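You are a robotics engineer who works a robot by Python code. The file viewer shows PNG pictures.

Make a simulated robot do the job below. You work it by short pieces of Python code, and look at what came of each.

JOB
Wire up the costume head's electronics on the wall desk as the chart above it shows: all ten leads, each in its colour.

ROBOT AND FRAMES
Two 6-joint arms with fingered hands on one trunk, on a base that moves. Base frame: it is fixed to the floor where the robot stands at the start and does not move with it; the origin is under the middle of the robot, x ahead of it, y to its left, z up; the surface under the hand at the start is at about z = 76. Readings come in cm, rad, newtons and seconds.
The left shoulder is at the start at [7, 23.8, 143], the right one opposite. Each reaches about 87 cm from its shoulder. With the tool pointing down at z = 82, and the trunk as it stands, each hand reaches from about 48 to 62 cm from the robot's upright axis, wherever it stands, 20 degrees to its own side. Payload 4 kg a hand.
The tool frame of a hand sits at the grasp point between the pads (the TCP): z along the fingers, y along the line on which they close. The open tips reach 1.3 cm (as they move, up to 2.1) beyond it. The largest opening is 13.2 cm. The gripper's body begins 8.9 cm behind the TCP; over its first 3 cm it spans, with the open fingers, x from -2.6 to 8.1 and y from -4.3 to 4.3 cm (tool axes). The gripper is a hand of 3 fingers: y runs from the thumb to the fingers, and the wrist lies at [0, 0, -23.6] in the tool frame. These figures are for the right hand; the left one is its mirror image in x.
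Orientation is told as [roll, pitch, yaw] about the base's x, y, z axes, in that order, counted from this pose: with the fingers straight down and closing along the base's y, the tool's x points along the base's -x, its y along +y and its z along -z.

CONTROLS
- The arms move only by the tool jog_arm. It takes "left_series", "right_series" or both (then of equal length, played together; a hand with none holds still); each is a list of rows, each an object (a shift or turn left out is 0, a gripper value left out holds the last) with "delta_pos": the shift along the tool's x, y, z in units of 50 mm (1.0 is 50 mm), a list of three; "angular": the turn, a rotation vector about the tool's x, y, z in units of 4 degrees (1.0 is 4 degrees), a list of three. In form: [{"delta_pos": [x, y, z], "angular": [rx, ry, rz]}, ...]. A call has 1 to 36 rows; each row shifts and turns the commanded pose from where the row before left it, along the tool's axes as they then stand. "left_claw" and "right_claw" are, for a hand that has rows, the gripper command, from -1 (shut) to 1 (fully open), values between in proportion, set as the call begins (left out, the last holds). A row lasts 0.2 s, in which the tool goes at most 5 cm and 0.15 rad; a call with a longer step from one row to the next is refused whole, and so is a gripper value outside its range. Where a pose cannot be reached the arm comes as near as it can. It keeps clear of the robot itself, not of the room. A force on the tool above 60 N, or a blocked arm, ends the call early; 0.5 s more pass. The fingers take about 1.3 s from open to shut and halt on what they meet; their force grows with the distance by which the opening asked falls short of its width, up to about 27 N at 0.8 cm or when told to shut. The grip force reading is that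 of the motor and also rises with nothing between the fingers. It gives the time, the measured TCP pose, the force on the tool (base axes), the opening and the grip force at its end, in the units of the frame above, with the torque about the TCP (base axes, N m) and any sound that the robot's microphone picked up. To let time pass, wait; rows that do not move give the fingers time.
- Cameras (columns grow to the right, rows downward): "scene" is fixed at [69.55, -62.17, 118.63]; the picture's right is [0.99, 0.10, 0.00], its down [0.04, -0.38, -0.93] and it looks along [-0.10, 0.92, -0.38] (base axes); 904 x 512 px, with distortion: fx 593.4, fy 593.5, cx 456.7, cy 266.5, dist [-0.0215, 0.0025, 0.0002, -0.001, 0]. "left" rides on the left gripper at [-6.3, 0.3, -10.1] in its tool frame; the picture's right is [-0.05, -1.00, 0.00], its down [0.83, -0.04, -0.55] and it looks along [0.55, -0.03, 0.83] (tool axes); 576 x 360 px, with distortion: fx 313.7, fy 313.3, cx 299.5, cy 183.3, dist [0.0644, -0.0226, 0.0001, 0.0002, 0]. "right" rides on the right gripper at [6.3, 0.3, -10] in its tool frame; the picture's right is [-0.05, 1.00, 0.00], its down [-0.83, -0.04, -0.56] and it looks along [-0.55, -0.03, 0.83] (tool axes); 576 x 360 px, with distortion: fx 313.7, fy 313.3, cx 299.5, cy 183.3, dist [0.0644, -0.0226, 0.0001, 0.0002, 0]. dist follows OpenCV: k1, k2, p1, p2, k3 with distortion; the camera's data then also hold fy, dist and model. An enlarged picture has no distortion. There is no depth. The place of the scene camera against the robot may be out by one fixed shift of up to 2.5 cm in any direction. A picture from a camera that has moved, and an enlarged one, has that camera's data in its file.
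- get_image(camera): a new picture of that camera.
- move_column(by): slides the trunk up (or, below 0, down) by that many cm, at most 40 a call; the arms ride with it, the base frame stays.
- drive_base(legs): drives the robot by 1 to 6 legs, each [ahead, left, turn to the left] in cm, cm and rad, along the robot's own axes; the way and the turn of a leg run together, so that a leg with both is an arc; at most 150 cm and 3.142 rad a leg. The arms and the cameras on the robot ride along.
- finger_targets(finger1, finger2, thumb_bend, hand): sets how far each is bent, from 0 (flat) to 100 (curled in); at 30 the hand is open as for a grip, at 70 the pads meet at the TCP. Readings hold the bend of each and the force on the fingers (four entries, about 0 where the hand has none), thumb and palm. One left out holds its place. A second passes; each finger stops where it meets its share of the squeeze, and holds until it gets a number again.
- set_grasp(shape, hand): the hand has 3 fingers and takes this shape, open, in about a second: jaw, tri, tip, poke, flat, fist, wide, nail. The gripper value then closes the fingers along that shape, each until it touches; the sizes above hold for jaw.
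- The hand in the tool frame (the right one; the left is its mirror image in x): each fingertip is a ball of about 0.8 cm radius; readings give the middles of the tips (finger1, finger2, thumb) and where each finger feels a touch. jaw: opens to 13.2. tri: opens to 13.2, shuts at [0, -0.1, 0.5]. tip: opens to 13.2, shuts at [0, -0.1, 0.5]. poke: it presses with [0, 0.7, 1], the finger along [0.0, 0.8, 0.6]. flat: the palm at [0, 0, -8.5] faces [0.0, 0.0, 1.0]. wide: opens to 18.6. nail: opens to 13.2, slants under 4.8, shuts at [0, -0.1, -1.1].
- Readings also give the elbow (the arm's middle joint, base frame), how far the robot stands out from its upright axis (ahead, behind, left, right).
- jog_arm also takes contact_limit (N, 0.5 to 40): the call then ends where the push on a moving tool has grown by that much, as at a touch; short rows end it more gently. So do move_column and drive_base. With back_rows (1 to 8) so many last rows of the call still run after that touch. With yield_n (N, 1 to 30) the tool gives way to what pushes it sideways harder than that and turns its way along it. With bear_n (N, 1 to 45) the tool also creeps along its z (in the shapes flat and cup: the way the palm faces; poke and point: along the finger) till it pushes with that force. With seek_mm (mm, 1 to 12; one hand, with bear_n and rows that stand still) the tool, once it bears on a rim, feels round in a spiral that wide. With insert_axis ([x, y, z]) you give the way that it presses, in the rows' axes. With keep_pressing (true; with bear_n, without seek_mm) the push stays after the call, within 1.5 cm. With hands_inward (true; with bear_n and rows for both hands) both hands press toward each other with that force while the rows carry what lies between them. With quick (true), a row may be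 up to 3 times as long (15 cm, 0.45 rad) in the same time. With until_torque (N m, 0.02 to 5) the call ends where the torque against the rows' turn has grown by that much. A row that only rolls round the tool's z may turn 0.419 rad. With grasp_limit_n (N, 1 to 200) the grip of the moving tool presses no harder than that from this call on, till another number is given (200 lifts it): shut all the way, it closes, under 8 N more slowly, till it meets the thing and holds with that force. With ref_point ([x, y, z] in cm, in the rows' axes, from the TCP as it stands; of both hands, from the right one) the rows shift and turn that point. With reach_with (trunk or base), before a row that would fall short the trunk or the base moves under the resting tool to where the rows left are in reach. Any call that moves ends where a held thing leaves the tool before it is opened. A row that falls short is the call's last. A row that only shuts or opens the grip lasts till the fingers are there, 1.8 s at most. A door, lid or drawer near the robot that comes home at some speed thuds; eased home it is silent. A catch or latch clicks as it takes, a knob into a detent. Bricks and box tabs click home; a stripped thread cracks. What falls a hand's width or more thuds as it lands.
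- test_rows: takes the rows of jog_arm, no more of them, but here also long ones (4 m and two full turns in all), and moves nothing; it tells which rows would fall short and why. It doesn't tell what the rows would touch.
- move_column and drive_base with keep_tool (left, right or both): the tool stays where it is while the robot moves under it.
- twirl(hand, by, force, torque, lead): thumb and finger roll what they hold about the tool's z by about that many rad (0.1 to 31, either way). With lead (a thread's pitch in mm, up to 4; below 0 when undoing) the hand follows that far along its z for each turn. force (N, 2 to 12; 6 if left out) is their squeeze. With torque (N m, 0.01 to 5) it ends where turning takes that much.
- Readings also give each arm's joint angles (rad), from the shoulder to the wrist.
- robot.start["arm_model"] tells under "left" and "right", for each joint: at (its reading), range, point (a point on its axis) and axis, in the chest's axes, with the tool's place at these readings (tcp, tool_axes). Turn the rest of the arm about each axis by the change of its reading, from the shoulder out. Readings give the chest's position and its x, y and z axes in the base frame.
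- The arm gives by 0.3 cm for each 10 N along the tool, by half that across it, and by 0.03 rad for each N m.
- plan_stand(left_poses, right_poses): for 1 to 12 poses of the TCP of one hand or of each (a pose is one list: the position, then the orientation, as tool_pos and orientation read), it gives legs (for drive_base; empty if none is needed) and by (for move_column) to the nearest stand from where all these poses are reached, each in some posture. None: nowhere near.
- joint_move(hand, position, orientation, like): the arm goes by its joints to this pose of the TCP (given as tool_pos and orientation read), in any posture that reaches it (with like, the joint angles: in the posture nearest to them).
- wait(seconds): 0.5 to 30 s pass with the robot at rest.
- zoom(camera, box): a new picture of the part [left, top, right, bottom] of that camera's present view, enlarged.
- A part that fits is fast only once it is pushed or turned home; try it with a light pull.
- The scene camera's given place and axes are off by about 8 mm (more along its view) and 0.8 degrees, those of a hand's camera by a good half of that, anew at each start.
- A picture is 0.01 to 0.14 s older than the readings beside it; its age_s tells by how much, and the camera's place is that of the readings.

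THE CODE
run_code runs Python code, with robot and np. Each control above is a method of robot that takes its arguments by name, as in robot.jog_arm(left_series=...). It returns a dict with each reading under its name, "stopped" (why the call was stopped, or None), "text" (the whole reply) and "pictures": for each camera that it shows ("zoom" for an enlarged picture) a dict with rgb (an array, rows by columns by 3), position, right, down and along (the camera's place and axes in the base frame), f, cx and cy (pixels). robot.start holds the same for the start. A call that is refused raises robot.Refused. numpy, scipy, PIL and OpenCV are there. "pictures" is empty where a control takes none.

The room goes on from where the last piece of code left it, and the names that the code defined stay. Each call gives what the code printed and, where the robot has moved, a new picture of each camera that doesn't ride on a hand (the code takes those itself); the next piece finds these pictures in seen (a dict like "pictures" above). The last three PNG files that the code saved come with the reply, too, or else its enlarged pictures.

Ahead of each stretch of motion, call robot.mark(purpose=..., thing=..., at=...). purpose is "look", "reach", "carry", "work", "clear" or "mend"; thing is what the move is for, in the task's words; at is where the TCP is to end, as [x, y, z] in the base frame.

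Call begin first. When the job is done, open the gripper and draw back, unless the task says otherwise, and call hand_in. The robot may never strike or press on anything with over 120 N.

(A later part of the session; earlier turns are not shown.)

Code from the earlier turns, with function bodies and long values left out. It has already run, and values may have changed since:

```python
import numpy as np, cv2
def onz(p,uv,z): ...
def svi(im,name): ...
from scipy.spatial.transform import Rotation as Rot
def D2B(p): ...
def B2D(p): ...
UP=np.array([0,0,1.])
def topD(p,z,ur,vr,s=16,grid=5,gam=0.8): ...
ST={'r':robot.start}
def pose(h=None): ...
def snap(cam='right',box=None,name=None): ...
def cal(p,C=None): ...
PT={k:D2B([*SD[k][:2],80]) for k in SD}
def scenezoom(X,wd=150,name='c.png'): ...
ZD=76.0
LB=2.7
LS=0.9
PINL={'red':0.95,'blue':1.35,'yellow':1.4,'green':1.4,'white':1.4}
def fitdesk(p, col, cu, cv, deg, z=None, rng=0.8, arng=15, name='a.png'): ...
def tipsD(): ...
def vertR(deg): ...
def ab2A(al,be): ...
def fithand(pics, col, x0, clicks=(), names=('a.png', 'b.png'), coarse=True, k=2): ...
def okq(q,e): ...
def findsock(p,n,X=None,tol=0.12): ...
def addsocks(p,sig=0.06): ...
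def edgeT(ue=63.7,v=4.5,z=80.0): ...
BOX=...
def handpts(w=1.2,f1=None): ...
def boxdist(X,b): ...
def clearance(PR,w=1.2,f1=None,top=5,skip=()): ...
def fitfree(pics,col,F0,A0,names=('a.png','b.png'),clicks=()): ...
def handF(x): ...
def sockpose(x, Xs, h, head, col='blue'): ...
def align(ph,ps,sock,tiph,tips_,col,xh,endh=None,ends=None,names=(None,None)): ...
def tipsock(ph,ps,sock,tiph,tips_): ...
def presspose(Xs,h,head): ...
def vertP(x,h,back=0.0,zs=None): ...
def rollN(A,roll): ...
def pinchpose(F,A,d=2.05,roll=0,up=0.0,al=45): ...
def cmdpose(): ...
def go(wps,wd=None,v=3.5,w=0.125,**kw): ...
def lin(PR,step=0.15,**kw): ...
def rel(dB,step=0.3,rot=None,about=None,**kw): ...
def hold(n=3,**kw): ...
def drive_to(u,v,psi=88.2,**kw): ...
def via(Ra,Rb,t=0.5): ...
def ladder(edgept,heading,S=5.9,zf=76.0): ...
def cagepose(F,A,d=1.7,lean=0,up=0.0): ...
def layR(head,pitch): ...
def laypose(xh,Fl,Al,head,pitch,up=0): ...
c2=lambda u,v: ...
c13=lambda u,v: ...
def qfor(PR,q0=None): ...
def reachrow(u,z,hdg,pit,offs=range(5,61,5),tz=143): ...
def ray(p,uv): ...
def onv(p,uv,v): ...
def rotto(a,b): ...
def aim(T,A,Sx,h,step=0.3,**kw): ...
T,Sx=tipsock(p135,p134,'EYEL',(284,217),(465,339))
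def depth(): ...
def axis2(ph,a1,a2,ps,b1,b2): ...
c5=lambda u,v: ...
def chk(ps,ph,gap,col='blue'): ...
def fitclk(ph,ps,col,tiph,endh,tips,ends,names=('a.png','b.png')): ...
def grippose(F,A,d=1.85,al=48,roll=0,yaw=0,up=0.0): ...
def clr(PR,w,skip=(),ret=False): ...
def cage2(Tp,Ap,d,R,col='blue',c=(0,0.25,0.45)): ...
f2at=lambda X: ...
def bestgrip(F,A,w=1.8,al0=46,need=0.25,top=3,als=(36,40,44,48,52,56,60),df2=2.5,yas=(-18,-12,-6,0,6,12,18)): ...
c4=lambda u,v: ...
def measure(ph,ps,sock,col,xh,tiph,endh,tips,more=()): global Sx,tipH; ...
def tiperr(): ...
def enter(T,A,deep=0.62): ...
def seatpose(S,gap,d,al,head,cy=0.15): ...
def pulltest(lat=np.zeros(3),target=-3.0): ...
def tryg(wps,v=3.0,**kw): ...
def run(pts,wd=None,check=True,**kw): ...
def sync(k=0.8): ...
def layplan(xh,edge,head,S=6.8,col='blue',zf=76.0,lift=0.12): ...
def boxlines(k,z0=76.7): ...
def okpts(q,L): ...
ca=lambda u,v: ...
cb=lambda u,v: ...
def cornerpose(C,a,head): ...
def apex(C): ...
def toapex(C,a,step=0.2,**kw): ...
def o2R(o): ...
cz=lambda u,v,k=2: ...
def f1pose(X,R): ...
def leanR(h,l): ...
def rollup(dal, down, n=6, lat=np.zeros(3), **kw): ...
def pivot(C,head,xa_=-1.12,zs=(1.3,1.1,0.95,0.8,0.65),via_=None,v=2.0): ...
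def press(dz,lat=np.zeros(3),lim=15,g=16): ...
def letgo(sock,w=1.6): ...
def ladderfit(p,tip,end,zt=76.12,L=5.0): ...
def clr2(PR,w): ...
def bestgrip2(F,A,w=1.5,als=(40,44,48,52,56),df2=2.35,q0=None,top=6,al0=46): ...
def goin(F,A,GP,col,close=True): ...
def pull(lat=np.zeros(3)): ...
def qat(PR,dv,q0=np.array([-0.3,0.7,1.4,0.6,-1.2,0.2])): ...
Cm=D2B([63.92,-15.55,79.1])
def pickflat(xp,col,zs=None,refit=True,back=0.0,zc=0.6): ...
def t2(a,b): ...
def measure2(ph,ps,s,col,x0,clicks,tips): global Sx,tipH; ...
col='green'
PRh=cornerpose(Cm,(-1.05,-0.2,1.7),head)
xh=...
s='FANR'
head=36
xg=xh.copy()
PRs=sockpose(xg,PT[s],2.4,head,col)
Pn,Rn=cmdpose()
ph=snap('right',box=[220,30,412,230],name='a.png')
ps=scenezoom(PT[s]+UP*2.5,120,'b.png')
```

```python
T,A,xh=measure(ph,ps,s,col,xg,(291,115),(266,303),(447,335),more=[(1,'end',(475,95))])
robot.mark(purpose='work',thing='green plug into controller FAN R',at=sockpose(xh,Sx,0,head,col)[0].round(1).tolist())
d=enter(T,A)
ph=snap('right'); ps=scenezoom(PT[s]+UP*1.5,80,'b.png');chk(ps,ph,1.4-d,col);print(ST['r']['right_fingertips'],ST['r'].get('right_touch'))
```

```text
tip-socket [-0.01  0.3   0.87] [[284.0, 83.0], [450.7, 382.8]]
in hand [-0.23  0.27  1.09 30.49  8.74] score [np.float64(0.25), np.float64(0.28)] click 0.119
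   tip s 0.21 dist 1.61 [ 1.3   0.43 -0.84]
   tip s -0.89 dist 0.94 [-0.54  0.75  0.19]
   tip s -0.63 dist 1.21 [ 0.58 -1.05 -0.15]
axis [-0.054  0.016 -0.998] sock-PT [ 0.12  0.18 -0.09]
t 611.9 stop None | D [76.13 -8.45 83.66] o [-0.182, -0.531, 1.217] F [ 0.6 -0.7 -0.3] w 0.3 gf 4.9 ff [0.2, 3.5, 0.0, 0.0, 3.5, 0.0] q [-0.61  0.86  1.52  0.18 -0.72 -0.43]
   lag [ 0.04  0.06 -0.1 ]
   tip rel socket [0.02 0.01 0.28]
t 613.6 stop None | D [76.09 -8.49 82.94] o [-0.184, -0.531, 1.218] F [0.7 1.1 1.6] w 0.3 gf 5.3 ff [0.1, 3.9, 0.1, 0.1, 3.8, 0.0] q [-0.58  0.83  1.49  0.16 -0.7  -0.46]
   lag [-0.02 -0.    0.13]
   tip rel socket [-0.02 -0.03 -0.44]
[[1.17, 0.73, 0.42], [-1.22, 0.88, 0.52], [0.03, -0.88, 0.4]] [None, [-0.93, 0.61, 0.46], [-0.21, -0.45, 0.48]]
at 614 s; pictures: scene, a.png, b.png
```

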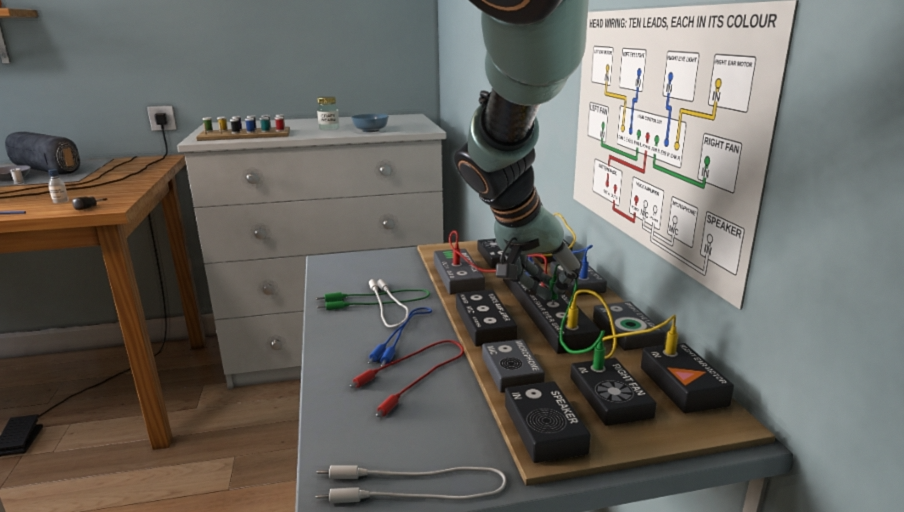

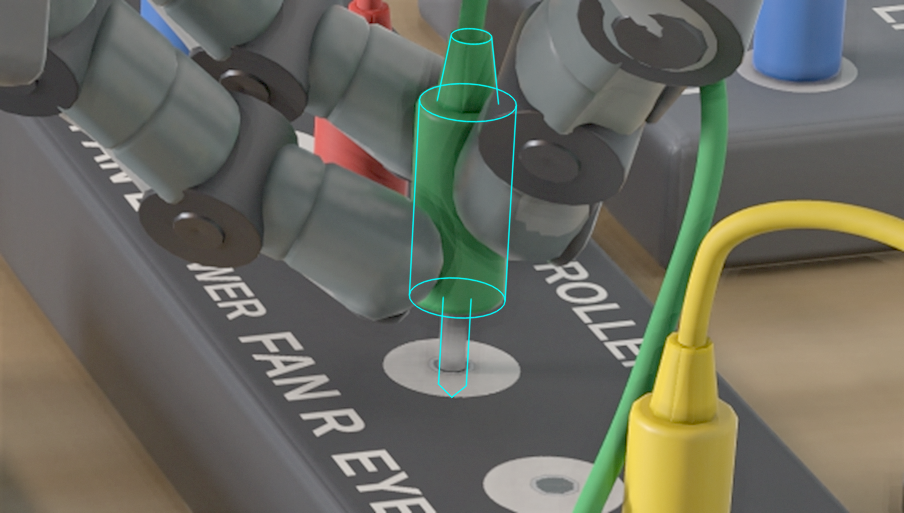

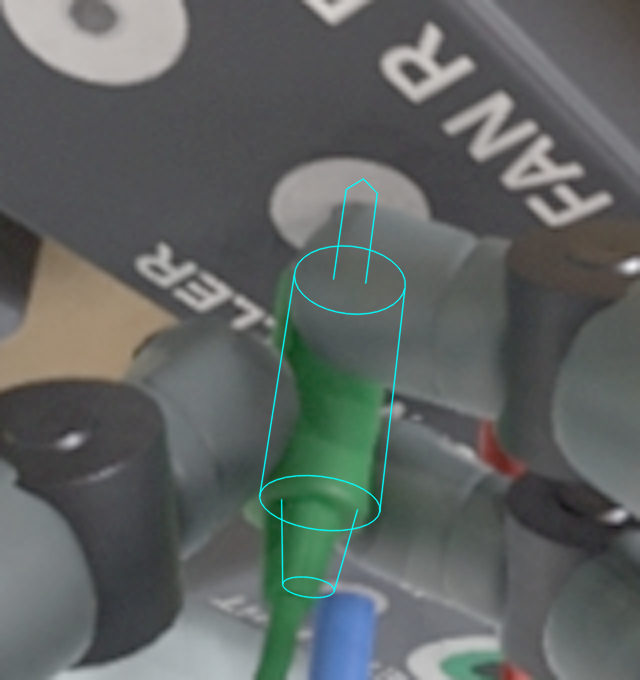

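```python
rollup(8,0.35,n=3,wd=0,grasp_limit_n=8);depth()
ph=snap('right'); ps=scenezoom(PT[s]+UP*1.5,80,'b.png');chk(ps,ph,0.7,col);print(ST['r']['right_fingertips'],ST['r'].get('right_touch'))
```

```text
[-0.53  0.88  1.44  0.47 -0.74 -0.69]
t 614.5 stop None | D [76.22 -8.57 82.6 ] o [-0.128, -0.399, 1.193] F [0.5 0.9 2.2] w 0.24 gf 7.6 ff [0.0, 6.7, 0.0, 0.0, 6.5, 0.1] q [-0.54  0.88  1.44  0.47 -0.72 -0.68]
   lag [ 0.11 -0.09  0.02]
   tip rel socket [-0.36 -0.39 -0.85]
[[1.23, 0.41, 0.27], [-1.17, 0.98, 0.49], [-0.01, -0.8, 0.3]] [None, [-0.91, 0.58, 0.52], [-0.22, -0.38, 0.32]]
at 615 s; pictures: scene, a.png, b.png
```

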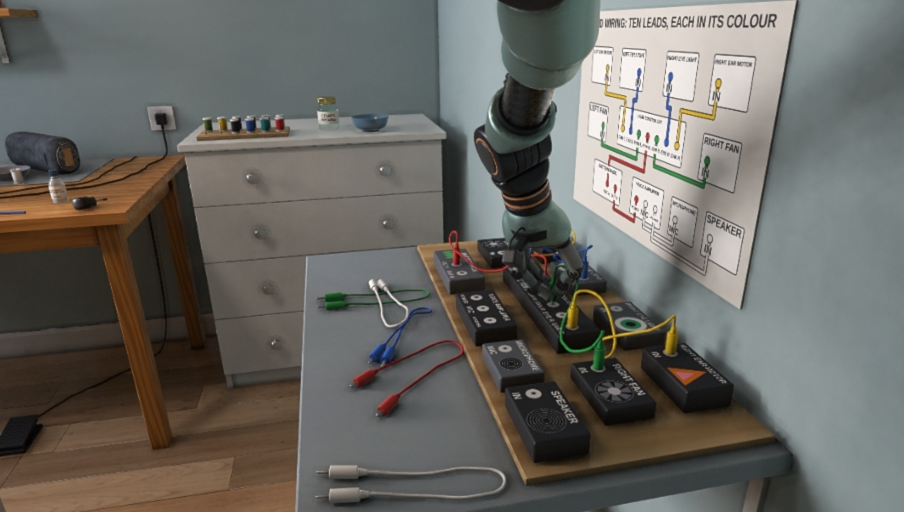

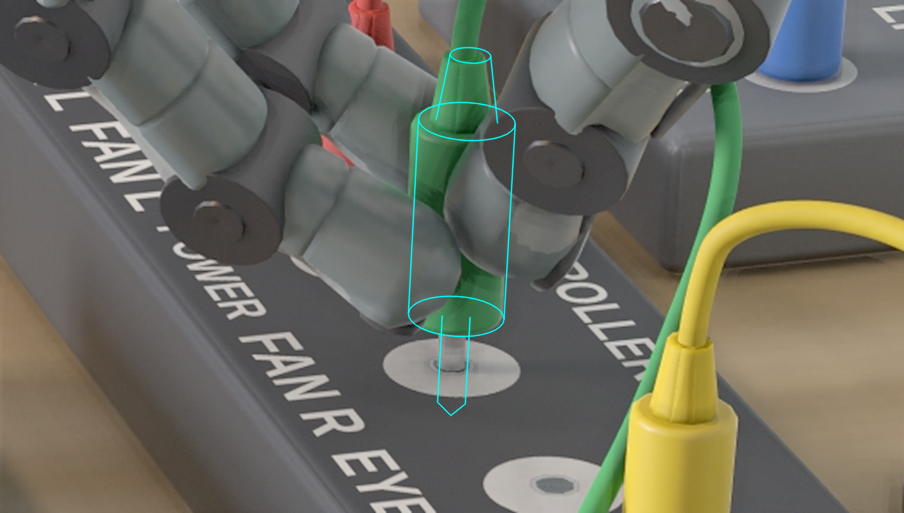

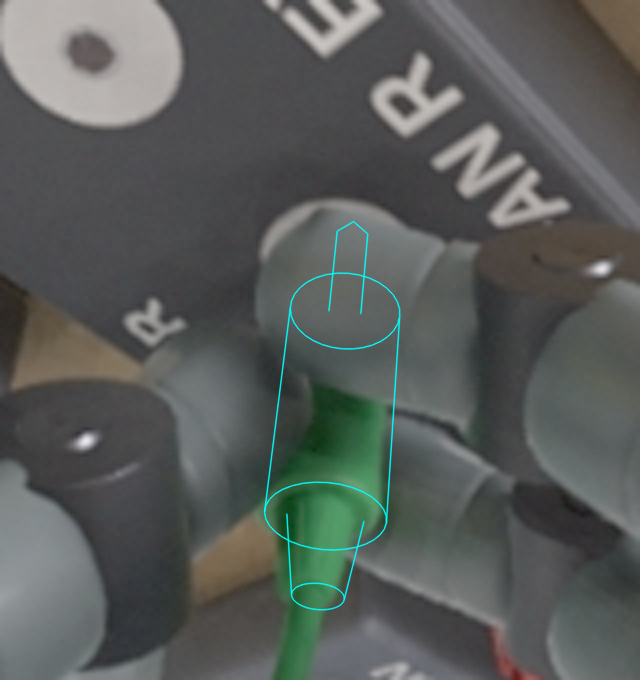

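```python
press(1.35,lat=D2B([0.1,0.08,0]),lim=16)
ph=snap('right'); ps=scenezoom(PT[s]+UP*1.5,80,'b.png');chk(ps,ph,0,col)
```

```text
t 617.1 stop None | D [76.18 -8.44 81.82] o [-0.132, -0.4, 1.197] F [ 4.3 -1.  13.8] w 0.11 gf 16.6 ff [0.1, 14.4, 0.1, 0.0, 18.6, 0.0] q [-0.5   0.85  1.4   0.47 -0.72 -0.73]
   lag [-0.04 -0.04  0.59]
[[1.23, 0.24, 0.14], [-1.17, 0.98, 0.49], [-0.02, -0.61, 0.26]] [None, [-0.9, 0.78, 0.46], [-0.08, -0.24, 0.33]] [1.58572712 2.11572712 2.06572712]
at 617 s; pictures: scene, a.png, b.png
```

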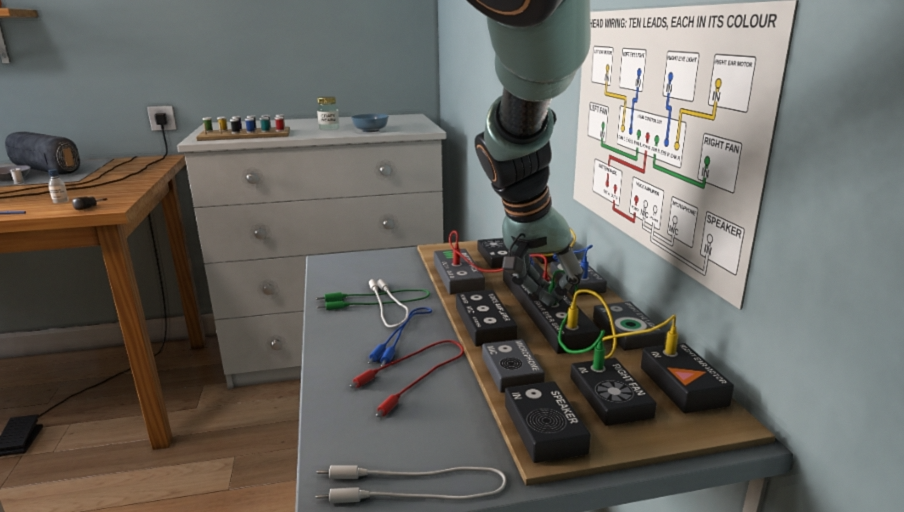

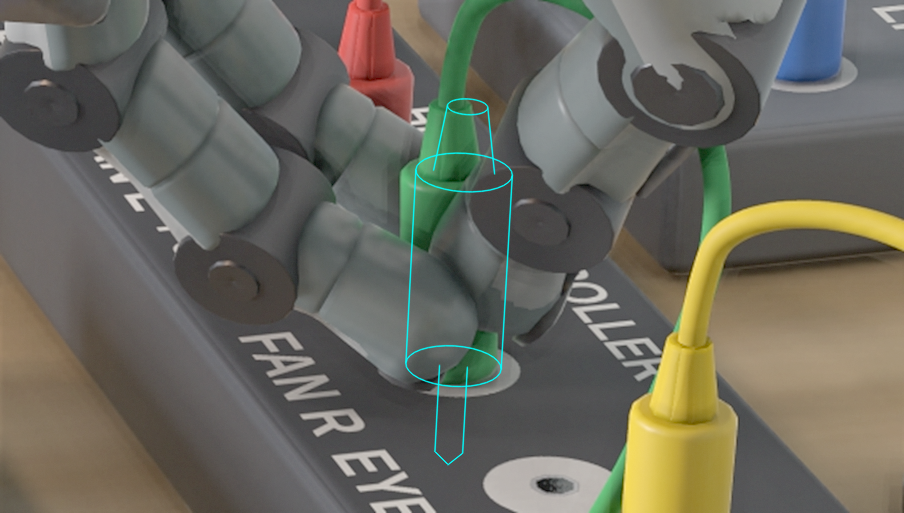

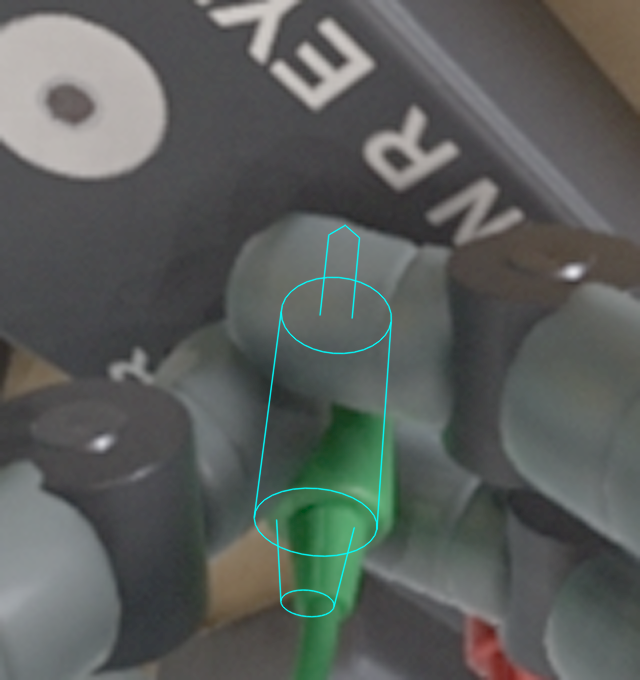

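```python
rel(D2B([0.22,-0.03,-0.05]),step=0.25,wd=0,grasp_limit_n=16)
ph=snap('right'); ps=scenezoom(PT[s]+UP*1.5,80,'b.png');chk(ps,ph,0,col)
import shutil;shutil.copy('a.png','c.png')
def pull2(lat=np.zeros(3)):
    lag=pose()[0][2]-cmdpose()[0][2]
    rel(UP*(lag+0.36)+lat,step=0.35,wd=0,grasp_limit_n=9)
    for i in range(2):
        fz=ST['r']['right_force'][2]
        if fz>-2.0: rel(UP*float(np.clip((fz+3.3)*0.04,0.08,0.28)),step=0.3)
    return ST['r']['right_force'][2]
fz=pull2(D2B([-0.15,0,0]));print('pull',fz)
ph=snap('right'); ps=scenezoom(PT[s]+UP*1.5,80,'b.png');chk(ps,ph,0,col)
```

```text
t 617.6 stop None | D [76.28 -8.53 81.71] o [-0.128, -0.402, 1.196] F [ 1.8 -1.6 15.9] w 0.13 gf 16.6 ff [0.1, 14.2, 0.0, 0.0, 18.8, 0.1] q [-0.5   0.85  1.38  0.47 -0.71 -0.74]
   lag [-0.16 -0.1   0.53]
t 618.7 stop None | D [76.4  -8.44 81.87] o [-0.126, -0.39, 1.192] F [-0.7 -0.6 -1.4] w 0.0 gf 4.1 ff [0.0, 4.9, 0.1, 0.1, 4.4, 0.0] q [-0.52  0.87  1.41  0.48 -0.72 -0.72]
   lag [ 0.12 -0.01 -0.2 ]
t 619.2 stop None | D [76.39 -8.48 82.04] o [-0.126, -0.39, 1.194] F [ 0.5  0.5 -2.3] w 0.0 gf 4.2 ff [0.1, 4.4, 0.0, 0.0, 3.8, 0.1] q [-0.52  0.87  1.41  0.48 -0.72 -0.72]
   lag [ 0.04 -0.04  0.  ]
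pull -2.3
at 619 s; pictures: scene, c.png, a.png, b.png
```

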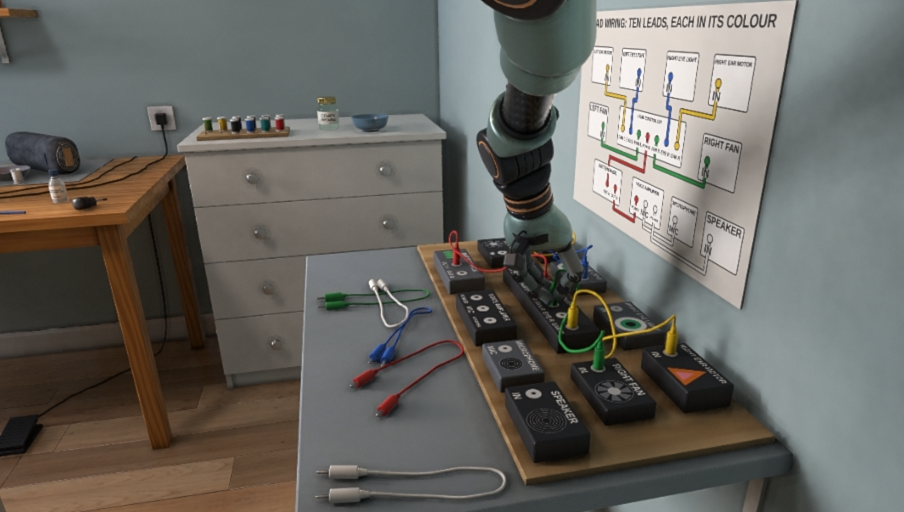

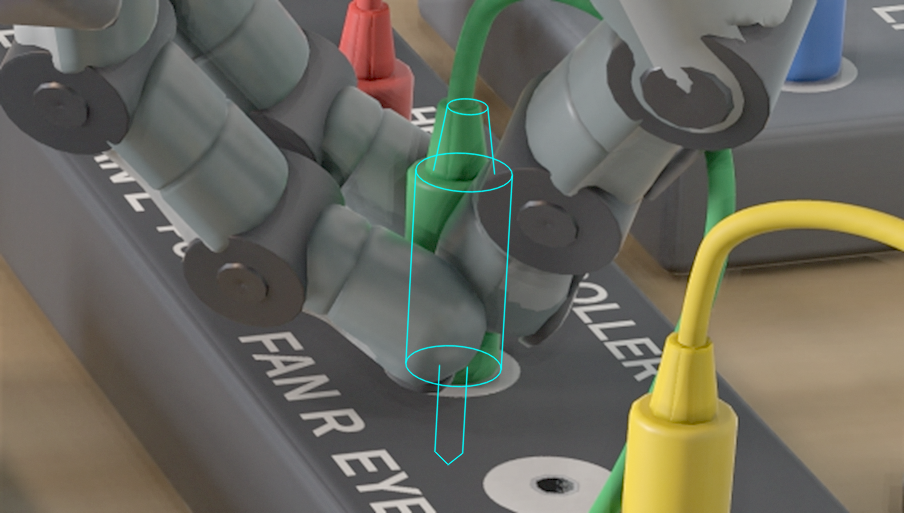

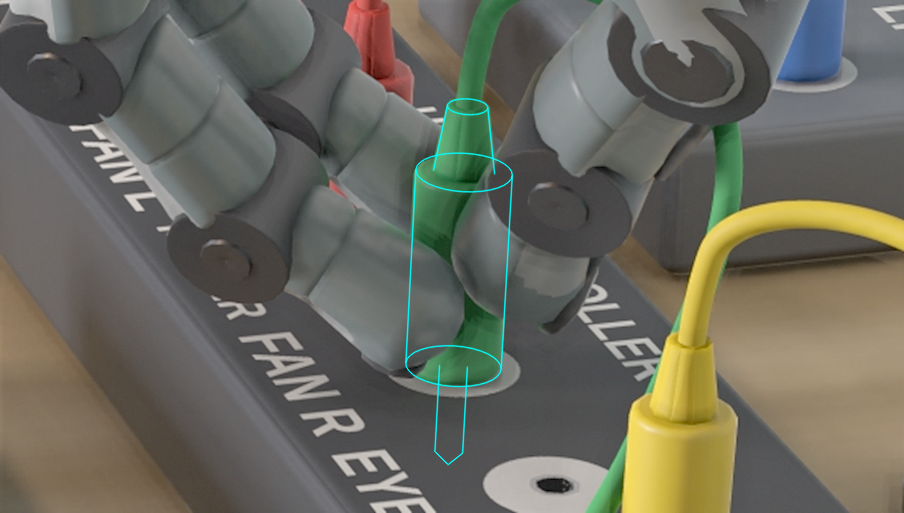

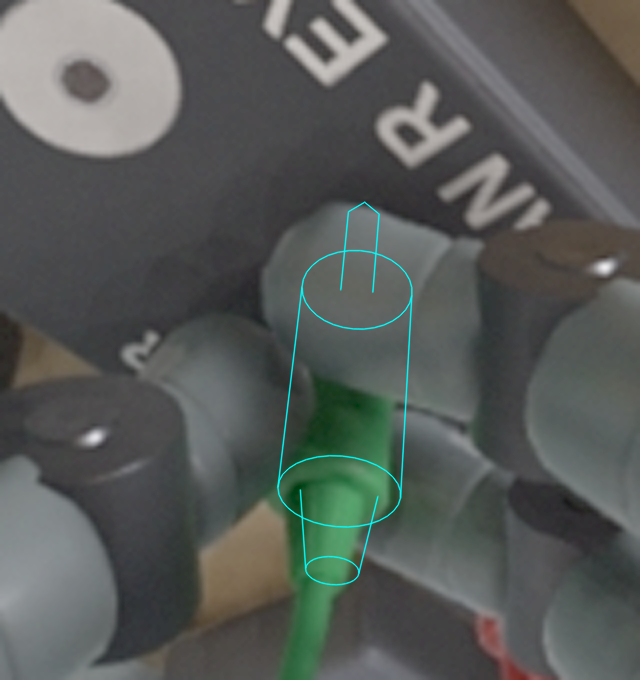

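```python
ps2=scenezoom(D2B([52,-9,77]),200,'c.png')
letgo(s,w=1.6)
Pn,Rn=cmdpose()
run([(Pn-Rn[:,2]*t+Rn[:,0]*0.25*t,Rn) for t in (0.5,1.4,2.6)],wd=1.6)
xp=np.array([50.7,-10.4,236.])
PRh=vertP(xp,7)
robot.mark(purpose='reach',thing='blue lead: first plug',at=vertP(xp,0.9)[0].round(1).tolist())
Pn,Rn=cmdpose()
wps=[(D2B([71,-10.5,86.5]),via(Rn,PRh[1],0.15)),(D2B([61,-11,86]),via(Rn,PRh[1],0.6)),PRh]
tryg(wps,v=3.2,wd=1.6)
ph=snap('right',name='a.png');ps=scenezoom(D2B([76,-13,82]),220,'b.png')
svi(topD(cal(ph),76.5,(44,62),(-20,2),s=40,grid=1),'c.png')
```

```text
t 620.2 stop None | D [76.26 -8.56 81.96] o [-0.126, -0.39, 1.194] F [-0.1 -0.4  0.4] w 1.92 gf 0.0 ff [0.0, 0.0, 0.0, 0.0, 0.0, 0.0] q [-0.52  0.86  1.41  0.48 -0.72 -0.72]
   lag [-0.09 -0.13  0.07]
t 621.2 stop None | D [75.   -9.47 84.01] o [-0.128, -0.393, 1.196] F [-0.3 -0.3 -0.7] w 1.63 gf 0.0 ff [0.1, 0.0, 0.0, 0.0, 0.0, 0.0] q [-0.64  0.96  1.54  0.46 -0.74 -0.56]
   lag [-0.03  0.05 -0.05]
sim n 10 err 0.00 marg [0.38 0.92 0.61 2.29 0.67 2.15] maxdq 0.11 min|q5| 0.76 qend [-0.5   0.52  1.88  0.46 -1.34 -0.85]
min clr (np.float64(5.018369316133544), ('f1nail', 'amp'))
t 624.2 stop None | D [ 50.77 -10.15  83.32] o [-0.004, -0.003, 1.287] F [-0.6  0.5 -0.2] w 1.62 gf 0.1 ff [0.0, 0.0, 0.0, 0.0, 0.0, 0.0] q [-0.5   0.52  1.87  0.46 -1.33 -0.85]
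   lag [ 0.09  0.23 -0.15]
at 624 s; pictures: scene, a.png, b.png, c.png
```

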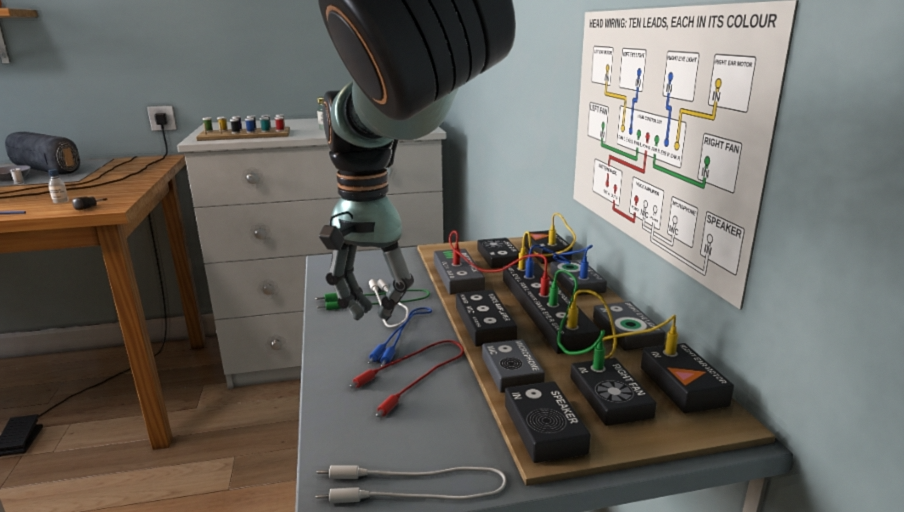

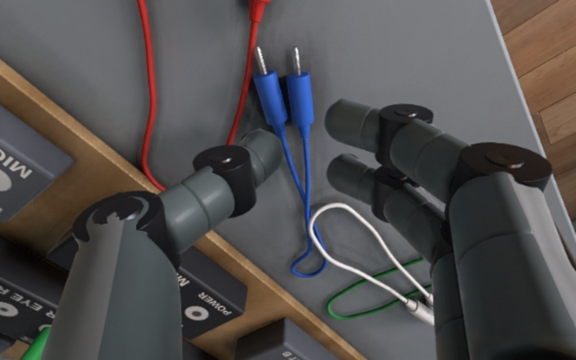

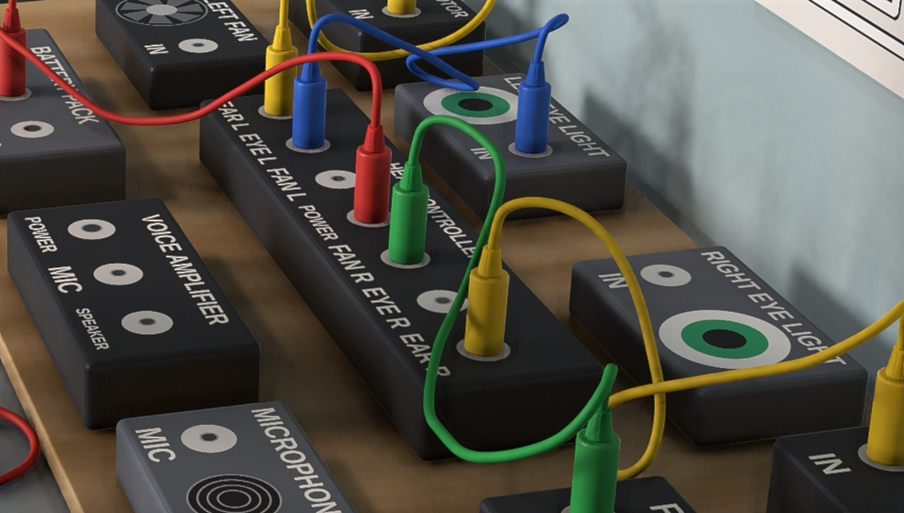

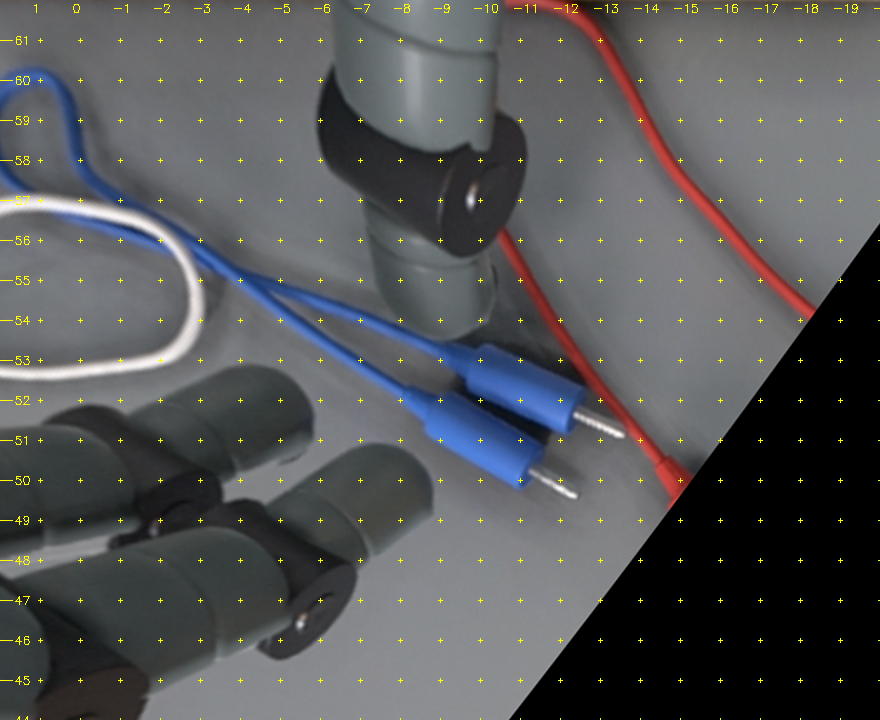

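```python
col='blue'
xl=fitdesk(ph,col,50.9,-10.1,240,rng=0.25,arng=0,name='a.png');xr=fitdesk(ph,col,52.2,-11.1,249,rng=0.25,arng=0,name='b.png')
def side(x): a=np.radians(x[2]);return np.array([np.sin(a),-np.cos(a)])
def fwd(x): a=np.radians(x[2]);return np.array([np.cos(a),np.sin(a)])
print('sep',(xr[:2]-xl[:2])@side(xl),'ahead',(xr[:2]-xl[:2])@fwd(xl))
def cageP(x,h,y=0.,roll=0.,back=0.):
    # hand over plug x, tips' middle h above desk, shifted y to the finger side, fingers lower by roll deg
    R=vertR(x[2])@Rot.from_rotvec([np.radians(roll),0,0]).as_matrix()
    c=x[:2]+side(x)*y-fwd(x)*back
    return D2B([c[0],c[1],ZD+h])-R@np.array([0,-0.03,0.47]),R
P,R=cageP(xl,2,0.25,5);print([B2D(P+R@np.array(t)).round(2) for t in ((1.2,.8,.41),(-1.2,.8,.41),(0,-.85,.26))])
```

```text
plug centre [ 50.96 -10.13 239.36] score 0.42
plug centre [ 52.17 -11.13 246.07] score 0.38
sep -1.553226789233512 ahead 0.249349038995983
[array([ 49.42, -10.61,  77.99]), array([50.64, -8.54, 77.99]), array([ 51.43, -10.4 ,  78.28])]
at 624 s; pictures: a.png, b.png
```

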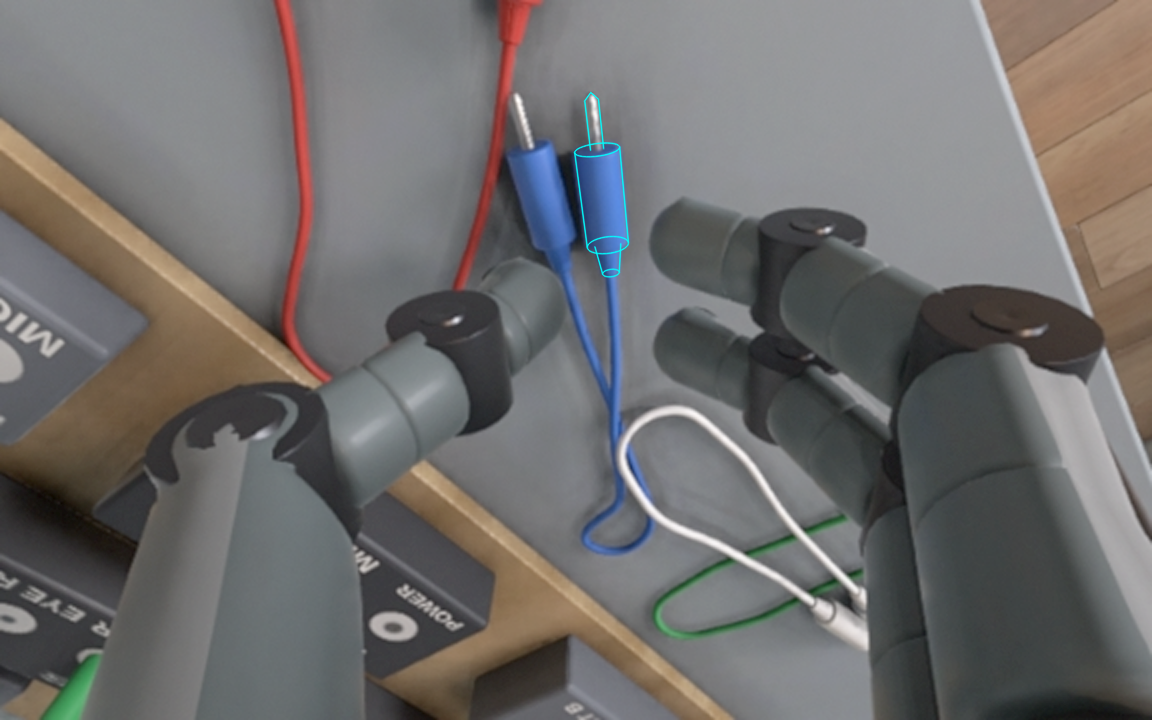

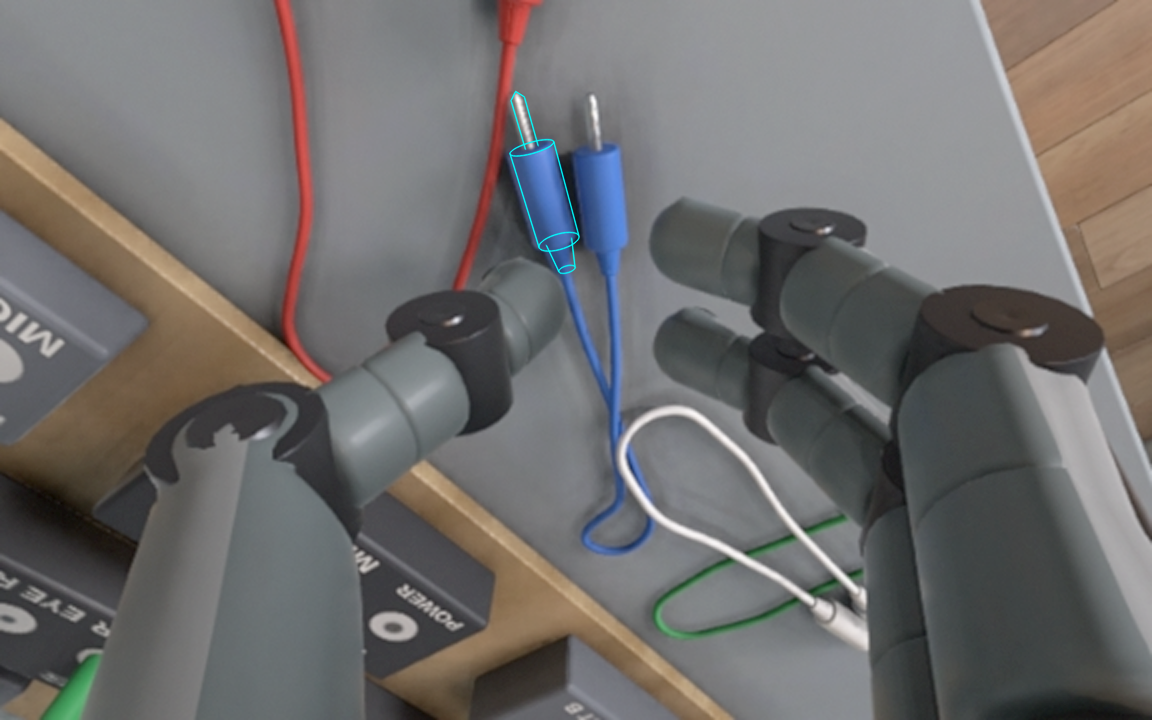

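```python
robot.mark(purpose='work',thing='blue plug: slide it away from its twin',at=cageP(xl,1.7,0.2,5)[0].round(1).tolist())
go([cageP(xl,2.7,0.2,5)],wd=0.3,v=1.3)
x2=fitdesk(snap('right'),col,xl[0],xl[1],xl[2],rng=0.0,arng=0,name=None);print(tipsD())
if np.linalg.norm(x2[:2]-xl[:2])<0.3: xl[:2]=0.5*(xl[:2]+x2[:2])
run([cageP(xl,h,0.2,5) for h in (2.2,1.95,1.8,1.68,1.58,1.5)],contact_limit=1.8)
print(tipsD(),ST['r'].get('right_touch'),ST['r']['right_fingertips'])
ph=snap('right',box=[200,50,400,200],name='a.png');ps=scenezoom(D2B([xl[0],xl[1],76.8]),100,'b.png')
```

```text
t 625.7 stop None | D [50.71 -9.95 79.28] o [-0.089, 0.002, 1.348] F [-0.6 -0.5  0.1] w 0.31 gf 0.1 ff [0.0, 0.0, 0.0, 0.0, 0.0, 0.1] q [-0.41  0.37  1.7   0.28 -1.34 -1.  ]
   lag [-0.02  0.04  0.11]
plug centre [ 50.97 -10.22 242.56] score 0.34
[[ 49.24 -10.48  78.71]
 [ 50.58  -8.48  78.71]
 [ 51.62 -10.43  79.03]]
t 627.2 stop None | D [ 50.81 -10.15  78.18] o [-0.089, 0.002, 1.348] F [ 0.6 -1.   1.4] w 0.34 gf 0.2 ff [0.0, 0.1, 0.0, 0.0, 1.3, 0.1] q [-0.4   0.36  1.66  0.27 -1.3  -1.01]
   lag [ 0.08 -0.11  0.21]
[[ 49.35 -10.69  77.61]
 [ 50.68  -8.68  77.61]
 [ 51.73 -10.64  77.93]] [None, None, [-0.06, -0.73, 1.02]] [[1.21, 1.03, 0.48], [-1.2, 0.91, 0.49], [-0.05, -1.01, 0.34]]
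at 627 s; pictures: scene, a.png, b.png
```

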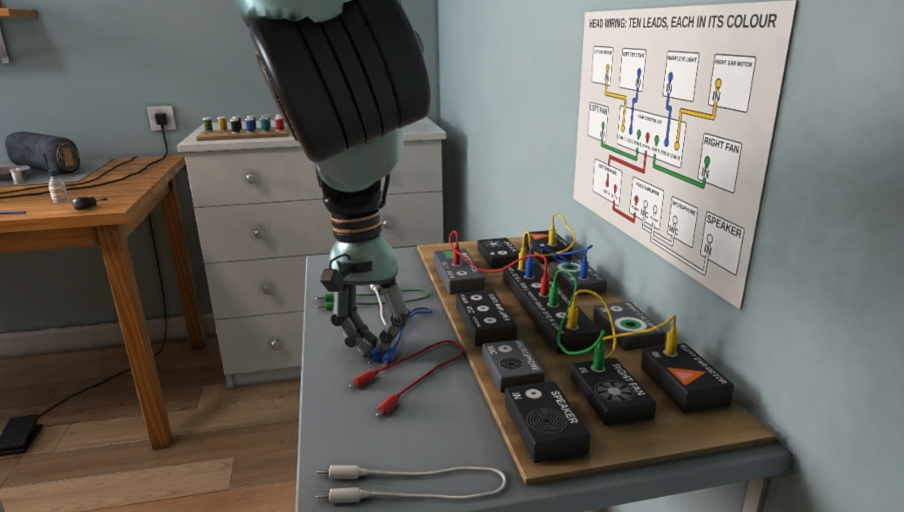

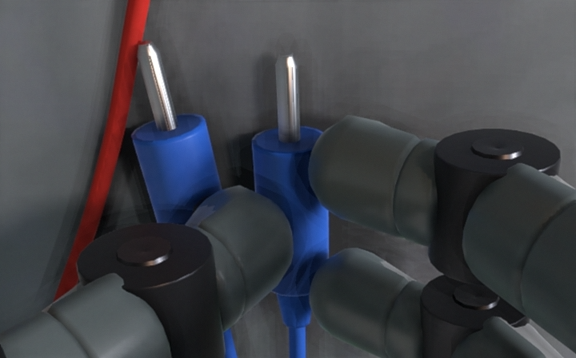

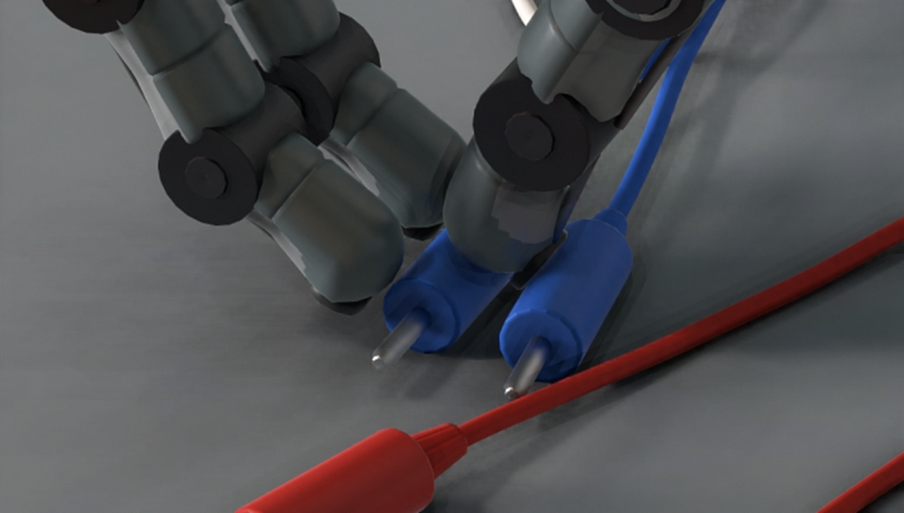

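```python
def dragpt(x,a,l,r,h):
    y=x.copy();y[:2]=x[:2]+fwd(x)*a;return cageP(y,h,l,r)
run([dragpt(xl,*t) for t in ((0.1,0.2,8,1.5),(0.55,0.36,9,1.5),(1.1,0.58,8,1.5),(1.6,0.85,5,1.48))])
print(tipsD(),ST['r'].get('right_touch'),ST['r']['right_fingertips'])
ph=snap('right',box=[200,50,400,200],name='a.png');ps=scenezoom(D2B([xl[0],xl[1],76.8]),100,'b.png')
```

```text
t 628.7 stop None | D [ 49.35 -11.17  77.96] o [-0.088, -0.002, 1.35] F [1.6 1.  1.2] w 0.41 gf 0.1 ff [0.2, 0.3, 0.1, 0.0, 2.2, 0.0] q [-0.43  0.31  1.69  0.22 -1.3  -1.  ]
   lag [-0.   -0.09  0.01]
[[ 47.89 -11.71  77.39]
 [ 49.22  -9.69  77.39]
 [ 50.33 -11.77  77.65]] [None, None, [-0.03, -0.6, 1.0]] [[1.21, 1.03, 0.48], [-1.2, 0.91, 0.49], [0.02, -1.11, 0.41]]
at 629 s; pictures: scene, a.png, b.png
```

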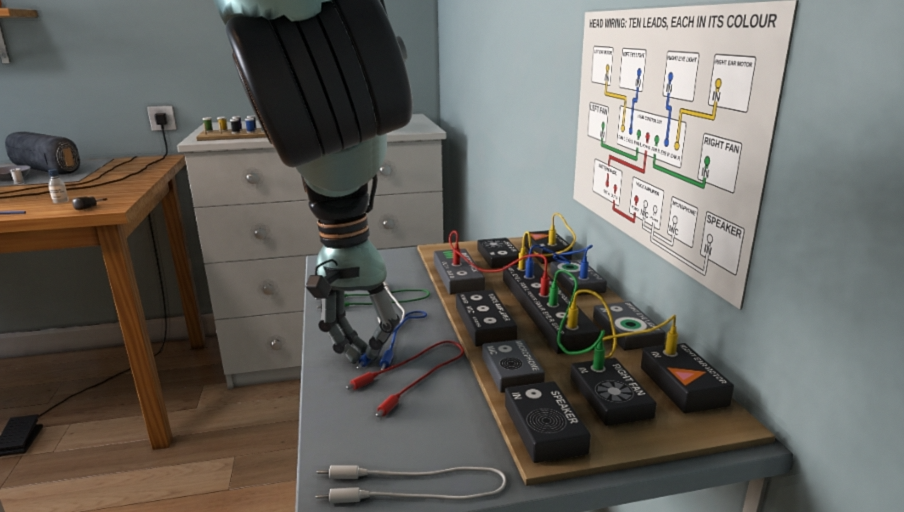

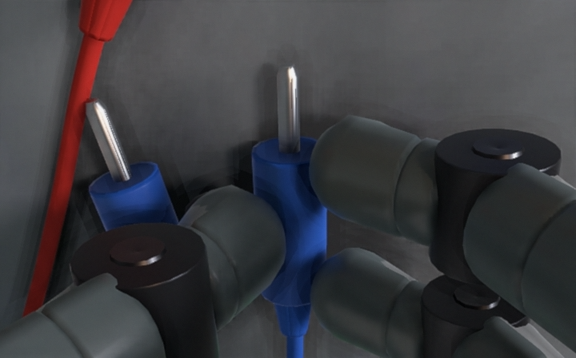

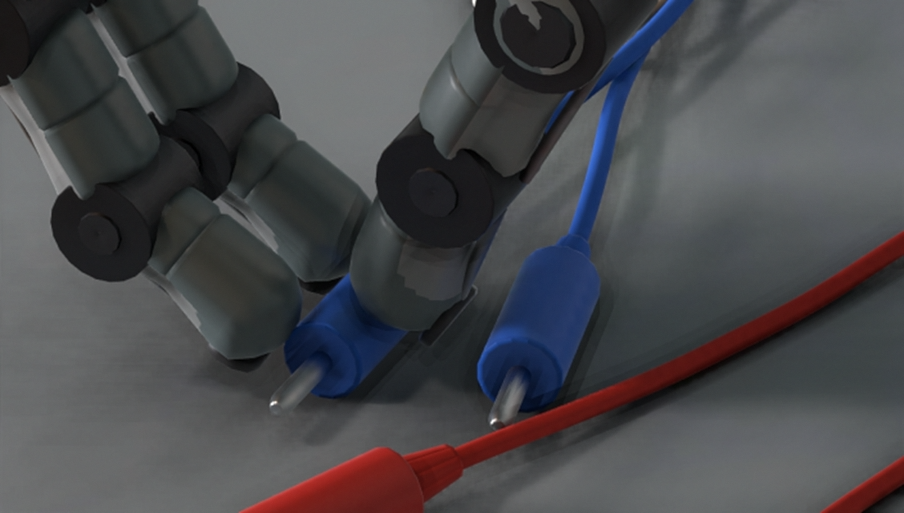

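```python
run([dragpt(xl,*t) for t in ((1.9,1.15,3,1.46),(2.15,1.5,1,1.43),(2.3,1.85,0,1.42))])
P,R=pose();c=B2D(P);xp=np.array([c[0]-fwd(xl)[0]*0.15,c[1]-fwd(xl)[1]*0.15,240.])
robot.mark(purpose='reach',thing='blue lead: first plug',at=vertP(xp,0.9)[0].round(1).tolist())
run([vertP(xp,1.9),vertP(xp,2.1)],wd=1.7)
ph=snap('right');xp=fitdesk(ph,col,xp[0],xp[1],xp[2],rng=0.5,arng=7.5,name='a.png');ps=scenezoom(D2B([xp[0],xp[1],76.8]),120,'b.png')
```

```text
t 630.1 stop None | D [ 48.2  -11.37  78.02] o [-0.003, -0.001, 1.349] F [1.6 1.  5. ] w 0.25 gf 0.0 ff [0.8, 0.4, 0.0, 0.1, 4.0, 0.0] q [-0.47  0.34  1.71  0.32 -1.24 -1.02]
   lag [ 0.02 -0.18  0.13]
t 631.4 stop None | D [ 48.07 -11.23  78.54] o [-0.001, -0.001, 1.357] F [ 0.   0.1 -0.9] w 1.62 gf 0.0 ff [0.0, 0.1, 0.1, 0.0, 0.0, 0.0] q [-0.47  0.35  1.73  0.33 -1.25 -1.02]
   lag [-0.17 -0.01 -0.03]
plug centre [ 48.94 -10.75 255.14] score 0.16
at 631 s; pictures: scene, a.png, b.png
```

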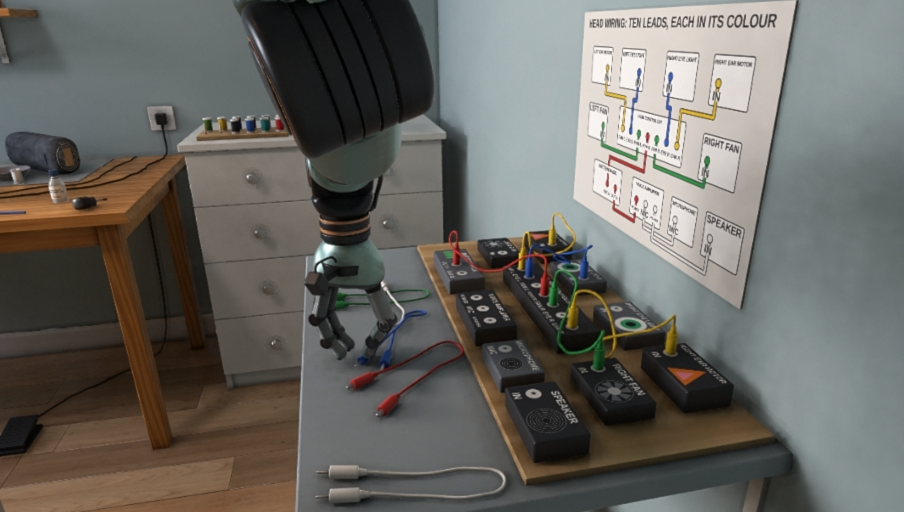

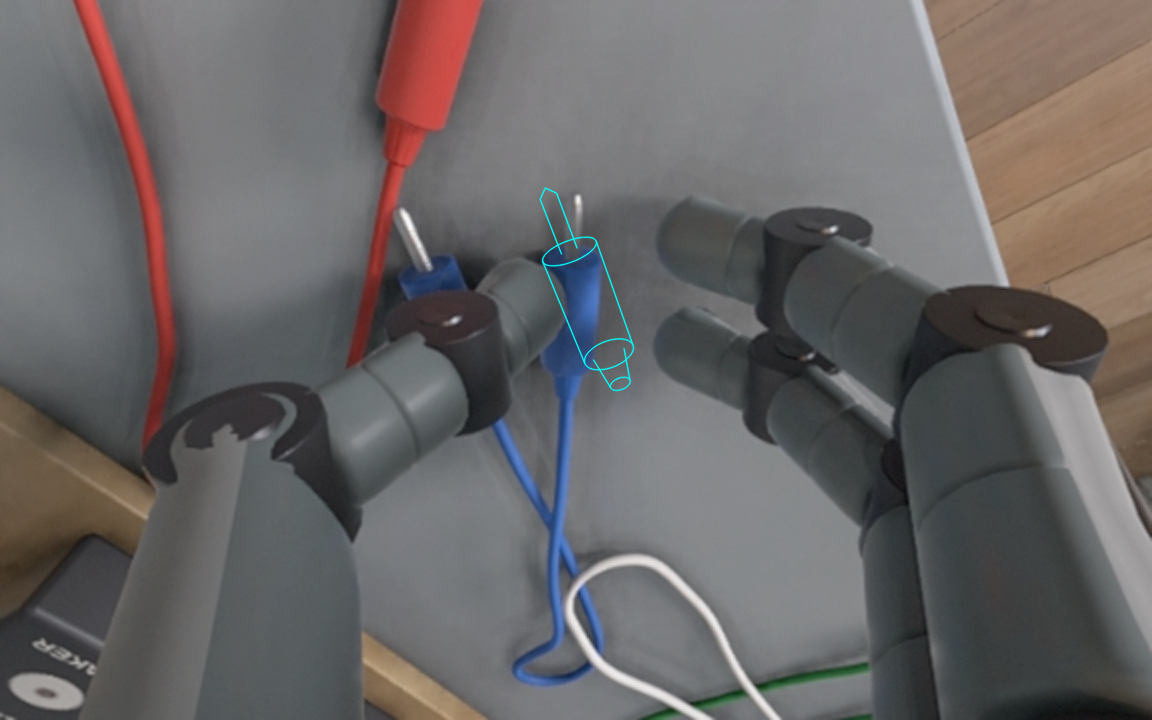

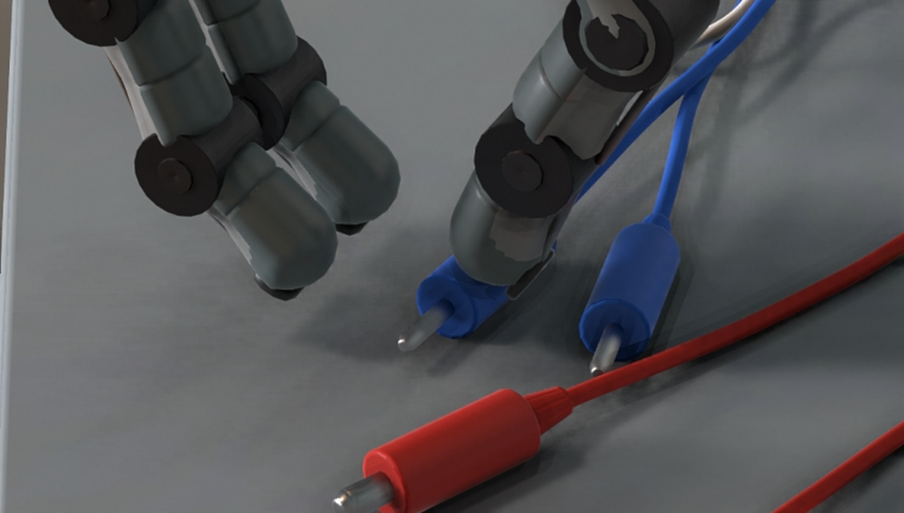

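```python
def guessdesk(p,tip,end,col,z=76.6):
    q=cal(p);T=B2D(onz(q,tip,z)[0]);E=B2D(onz(q,end,z)[0]);d=(T-E)[:2];L=np.linalg.norm(d);d/=L
    c=0.5*((T[:2]-d*(PINL[col]+LB/2))+(E[:2]+d*(LS+LB/2)));print('len %.2f'%L);return np.array([c[0],c[1],np.degrees(np.arctan2(d[1],d[0]))%360])
xg=guessdesk(ph,c2(578,194),c2(567,398),col);print(xg)
xp=fitdesk(ph,col,*xg,rng=0,arng=0,name='a.png')
q=cal(ph);print(B2D(onz(q,c2(431,272),76.6)[0]),B2D(onz(q,c2(400,209),76.6)[0]))
Fr=B2D(onz(q,c2(431,272),76.6)[0])[:2];print('twin front: side',(Fr-xp[:2])@side(xp),'fwd',(Fr-xp[:2])@fwd(xp))
```

```text
len 5.08
[ 49.44314714 -10.72777138 232.71581231]
plug centre [ 49.41 -10.82 232.47] score 0.42
[ 51.33982161 -13.25309955  76.6       ] [ 50.92474884 -14.62616363  76.6       ]
twin front: side -3.0134045892239225 fwd 0.7581415880192816
at 631 s; pictures: a.png
```

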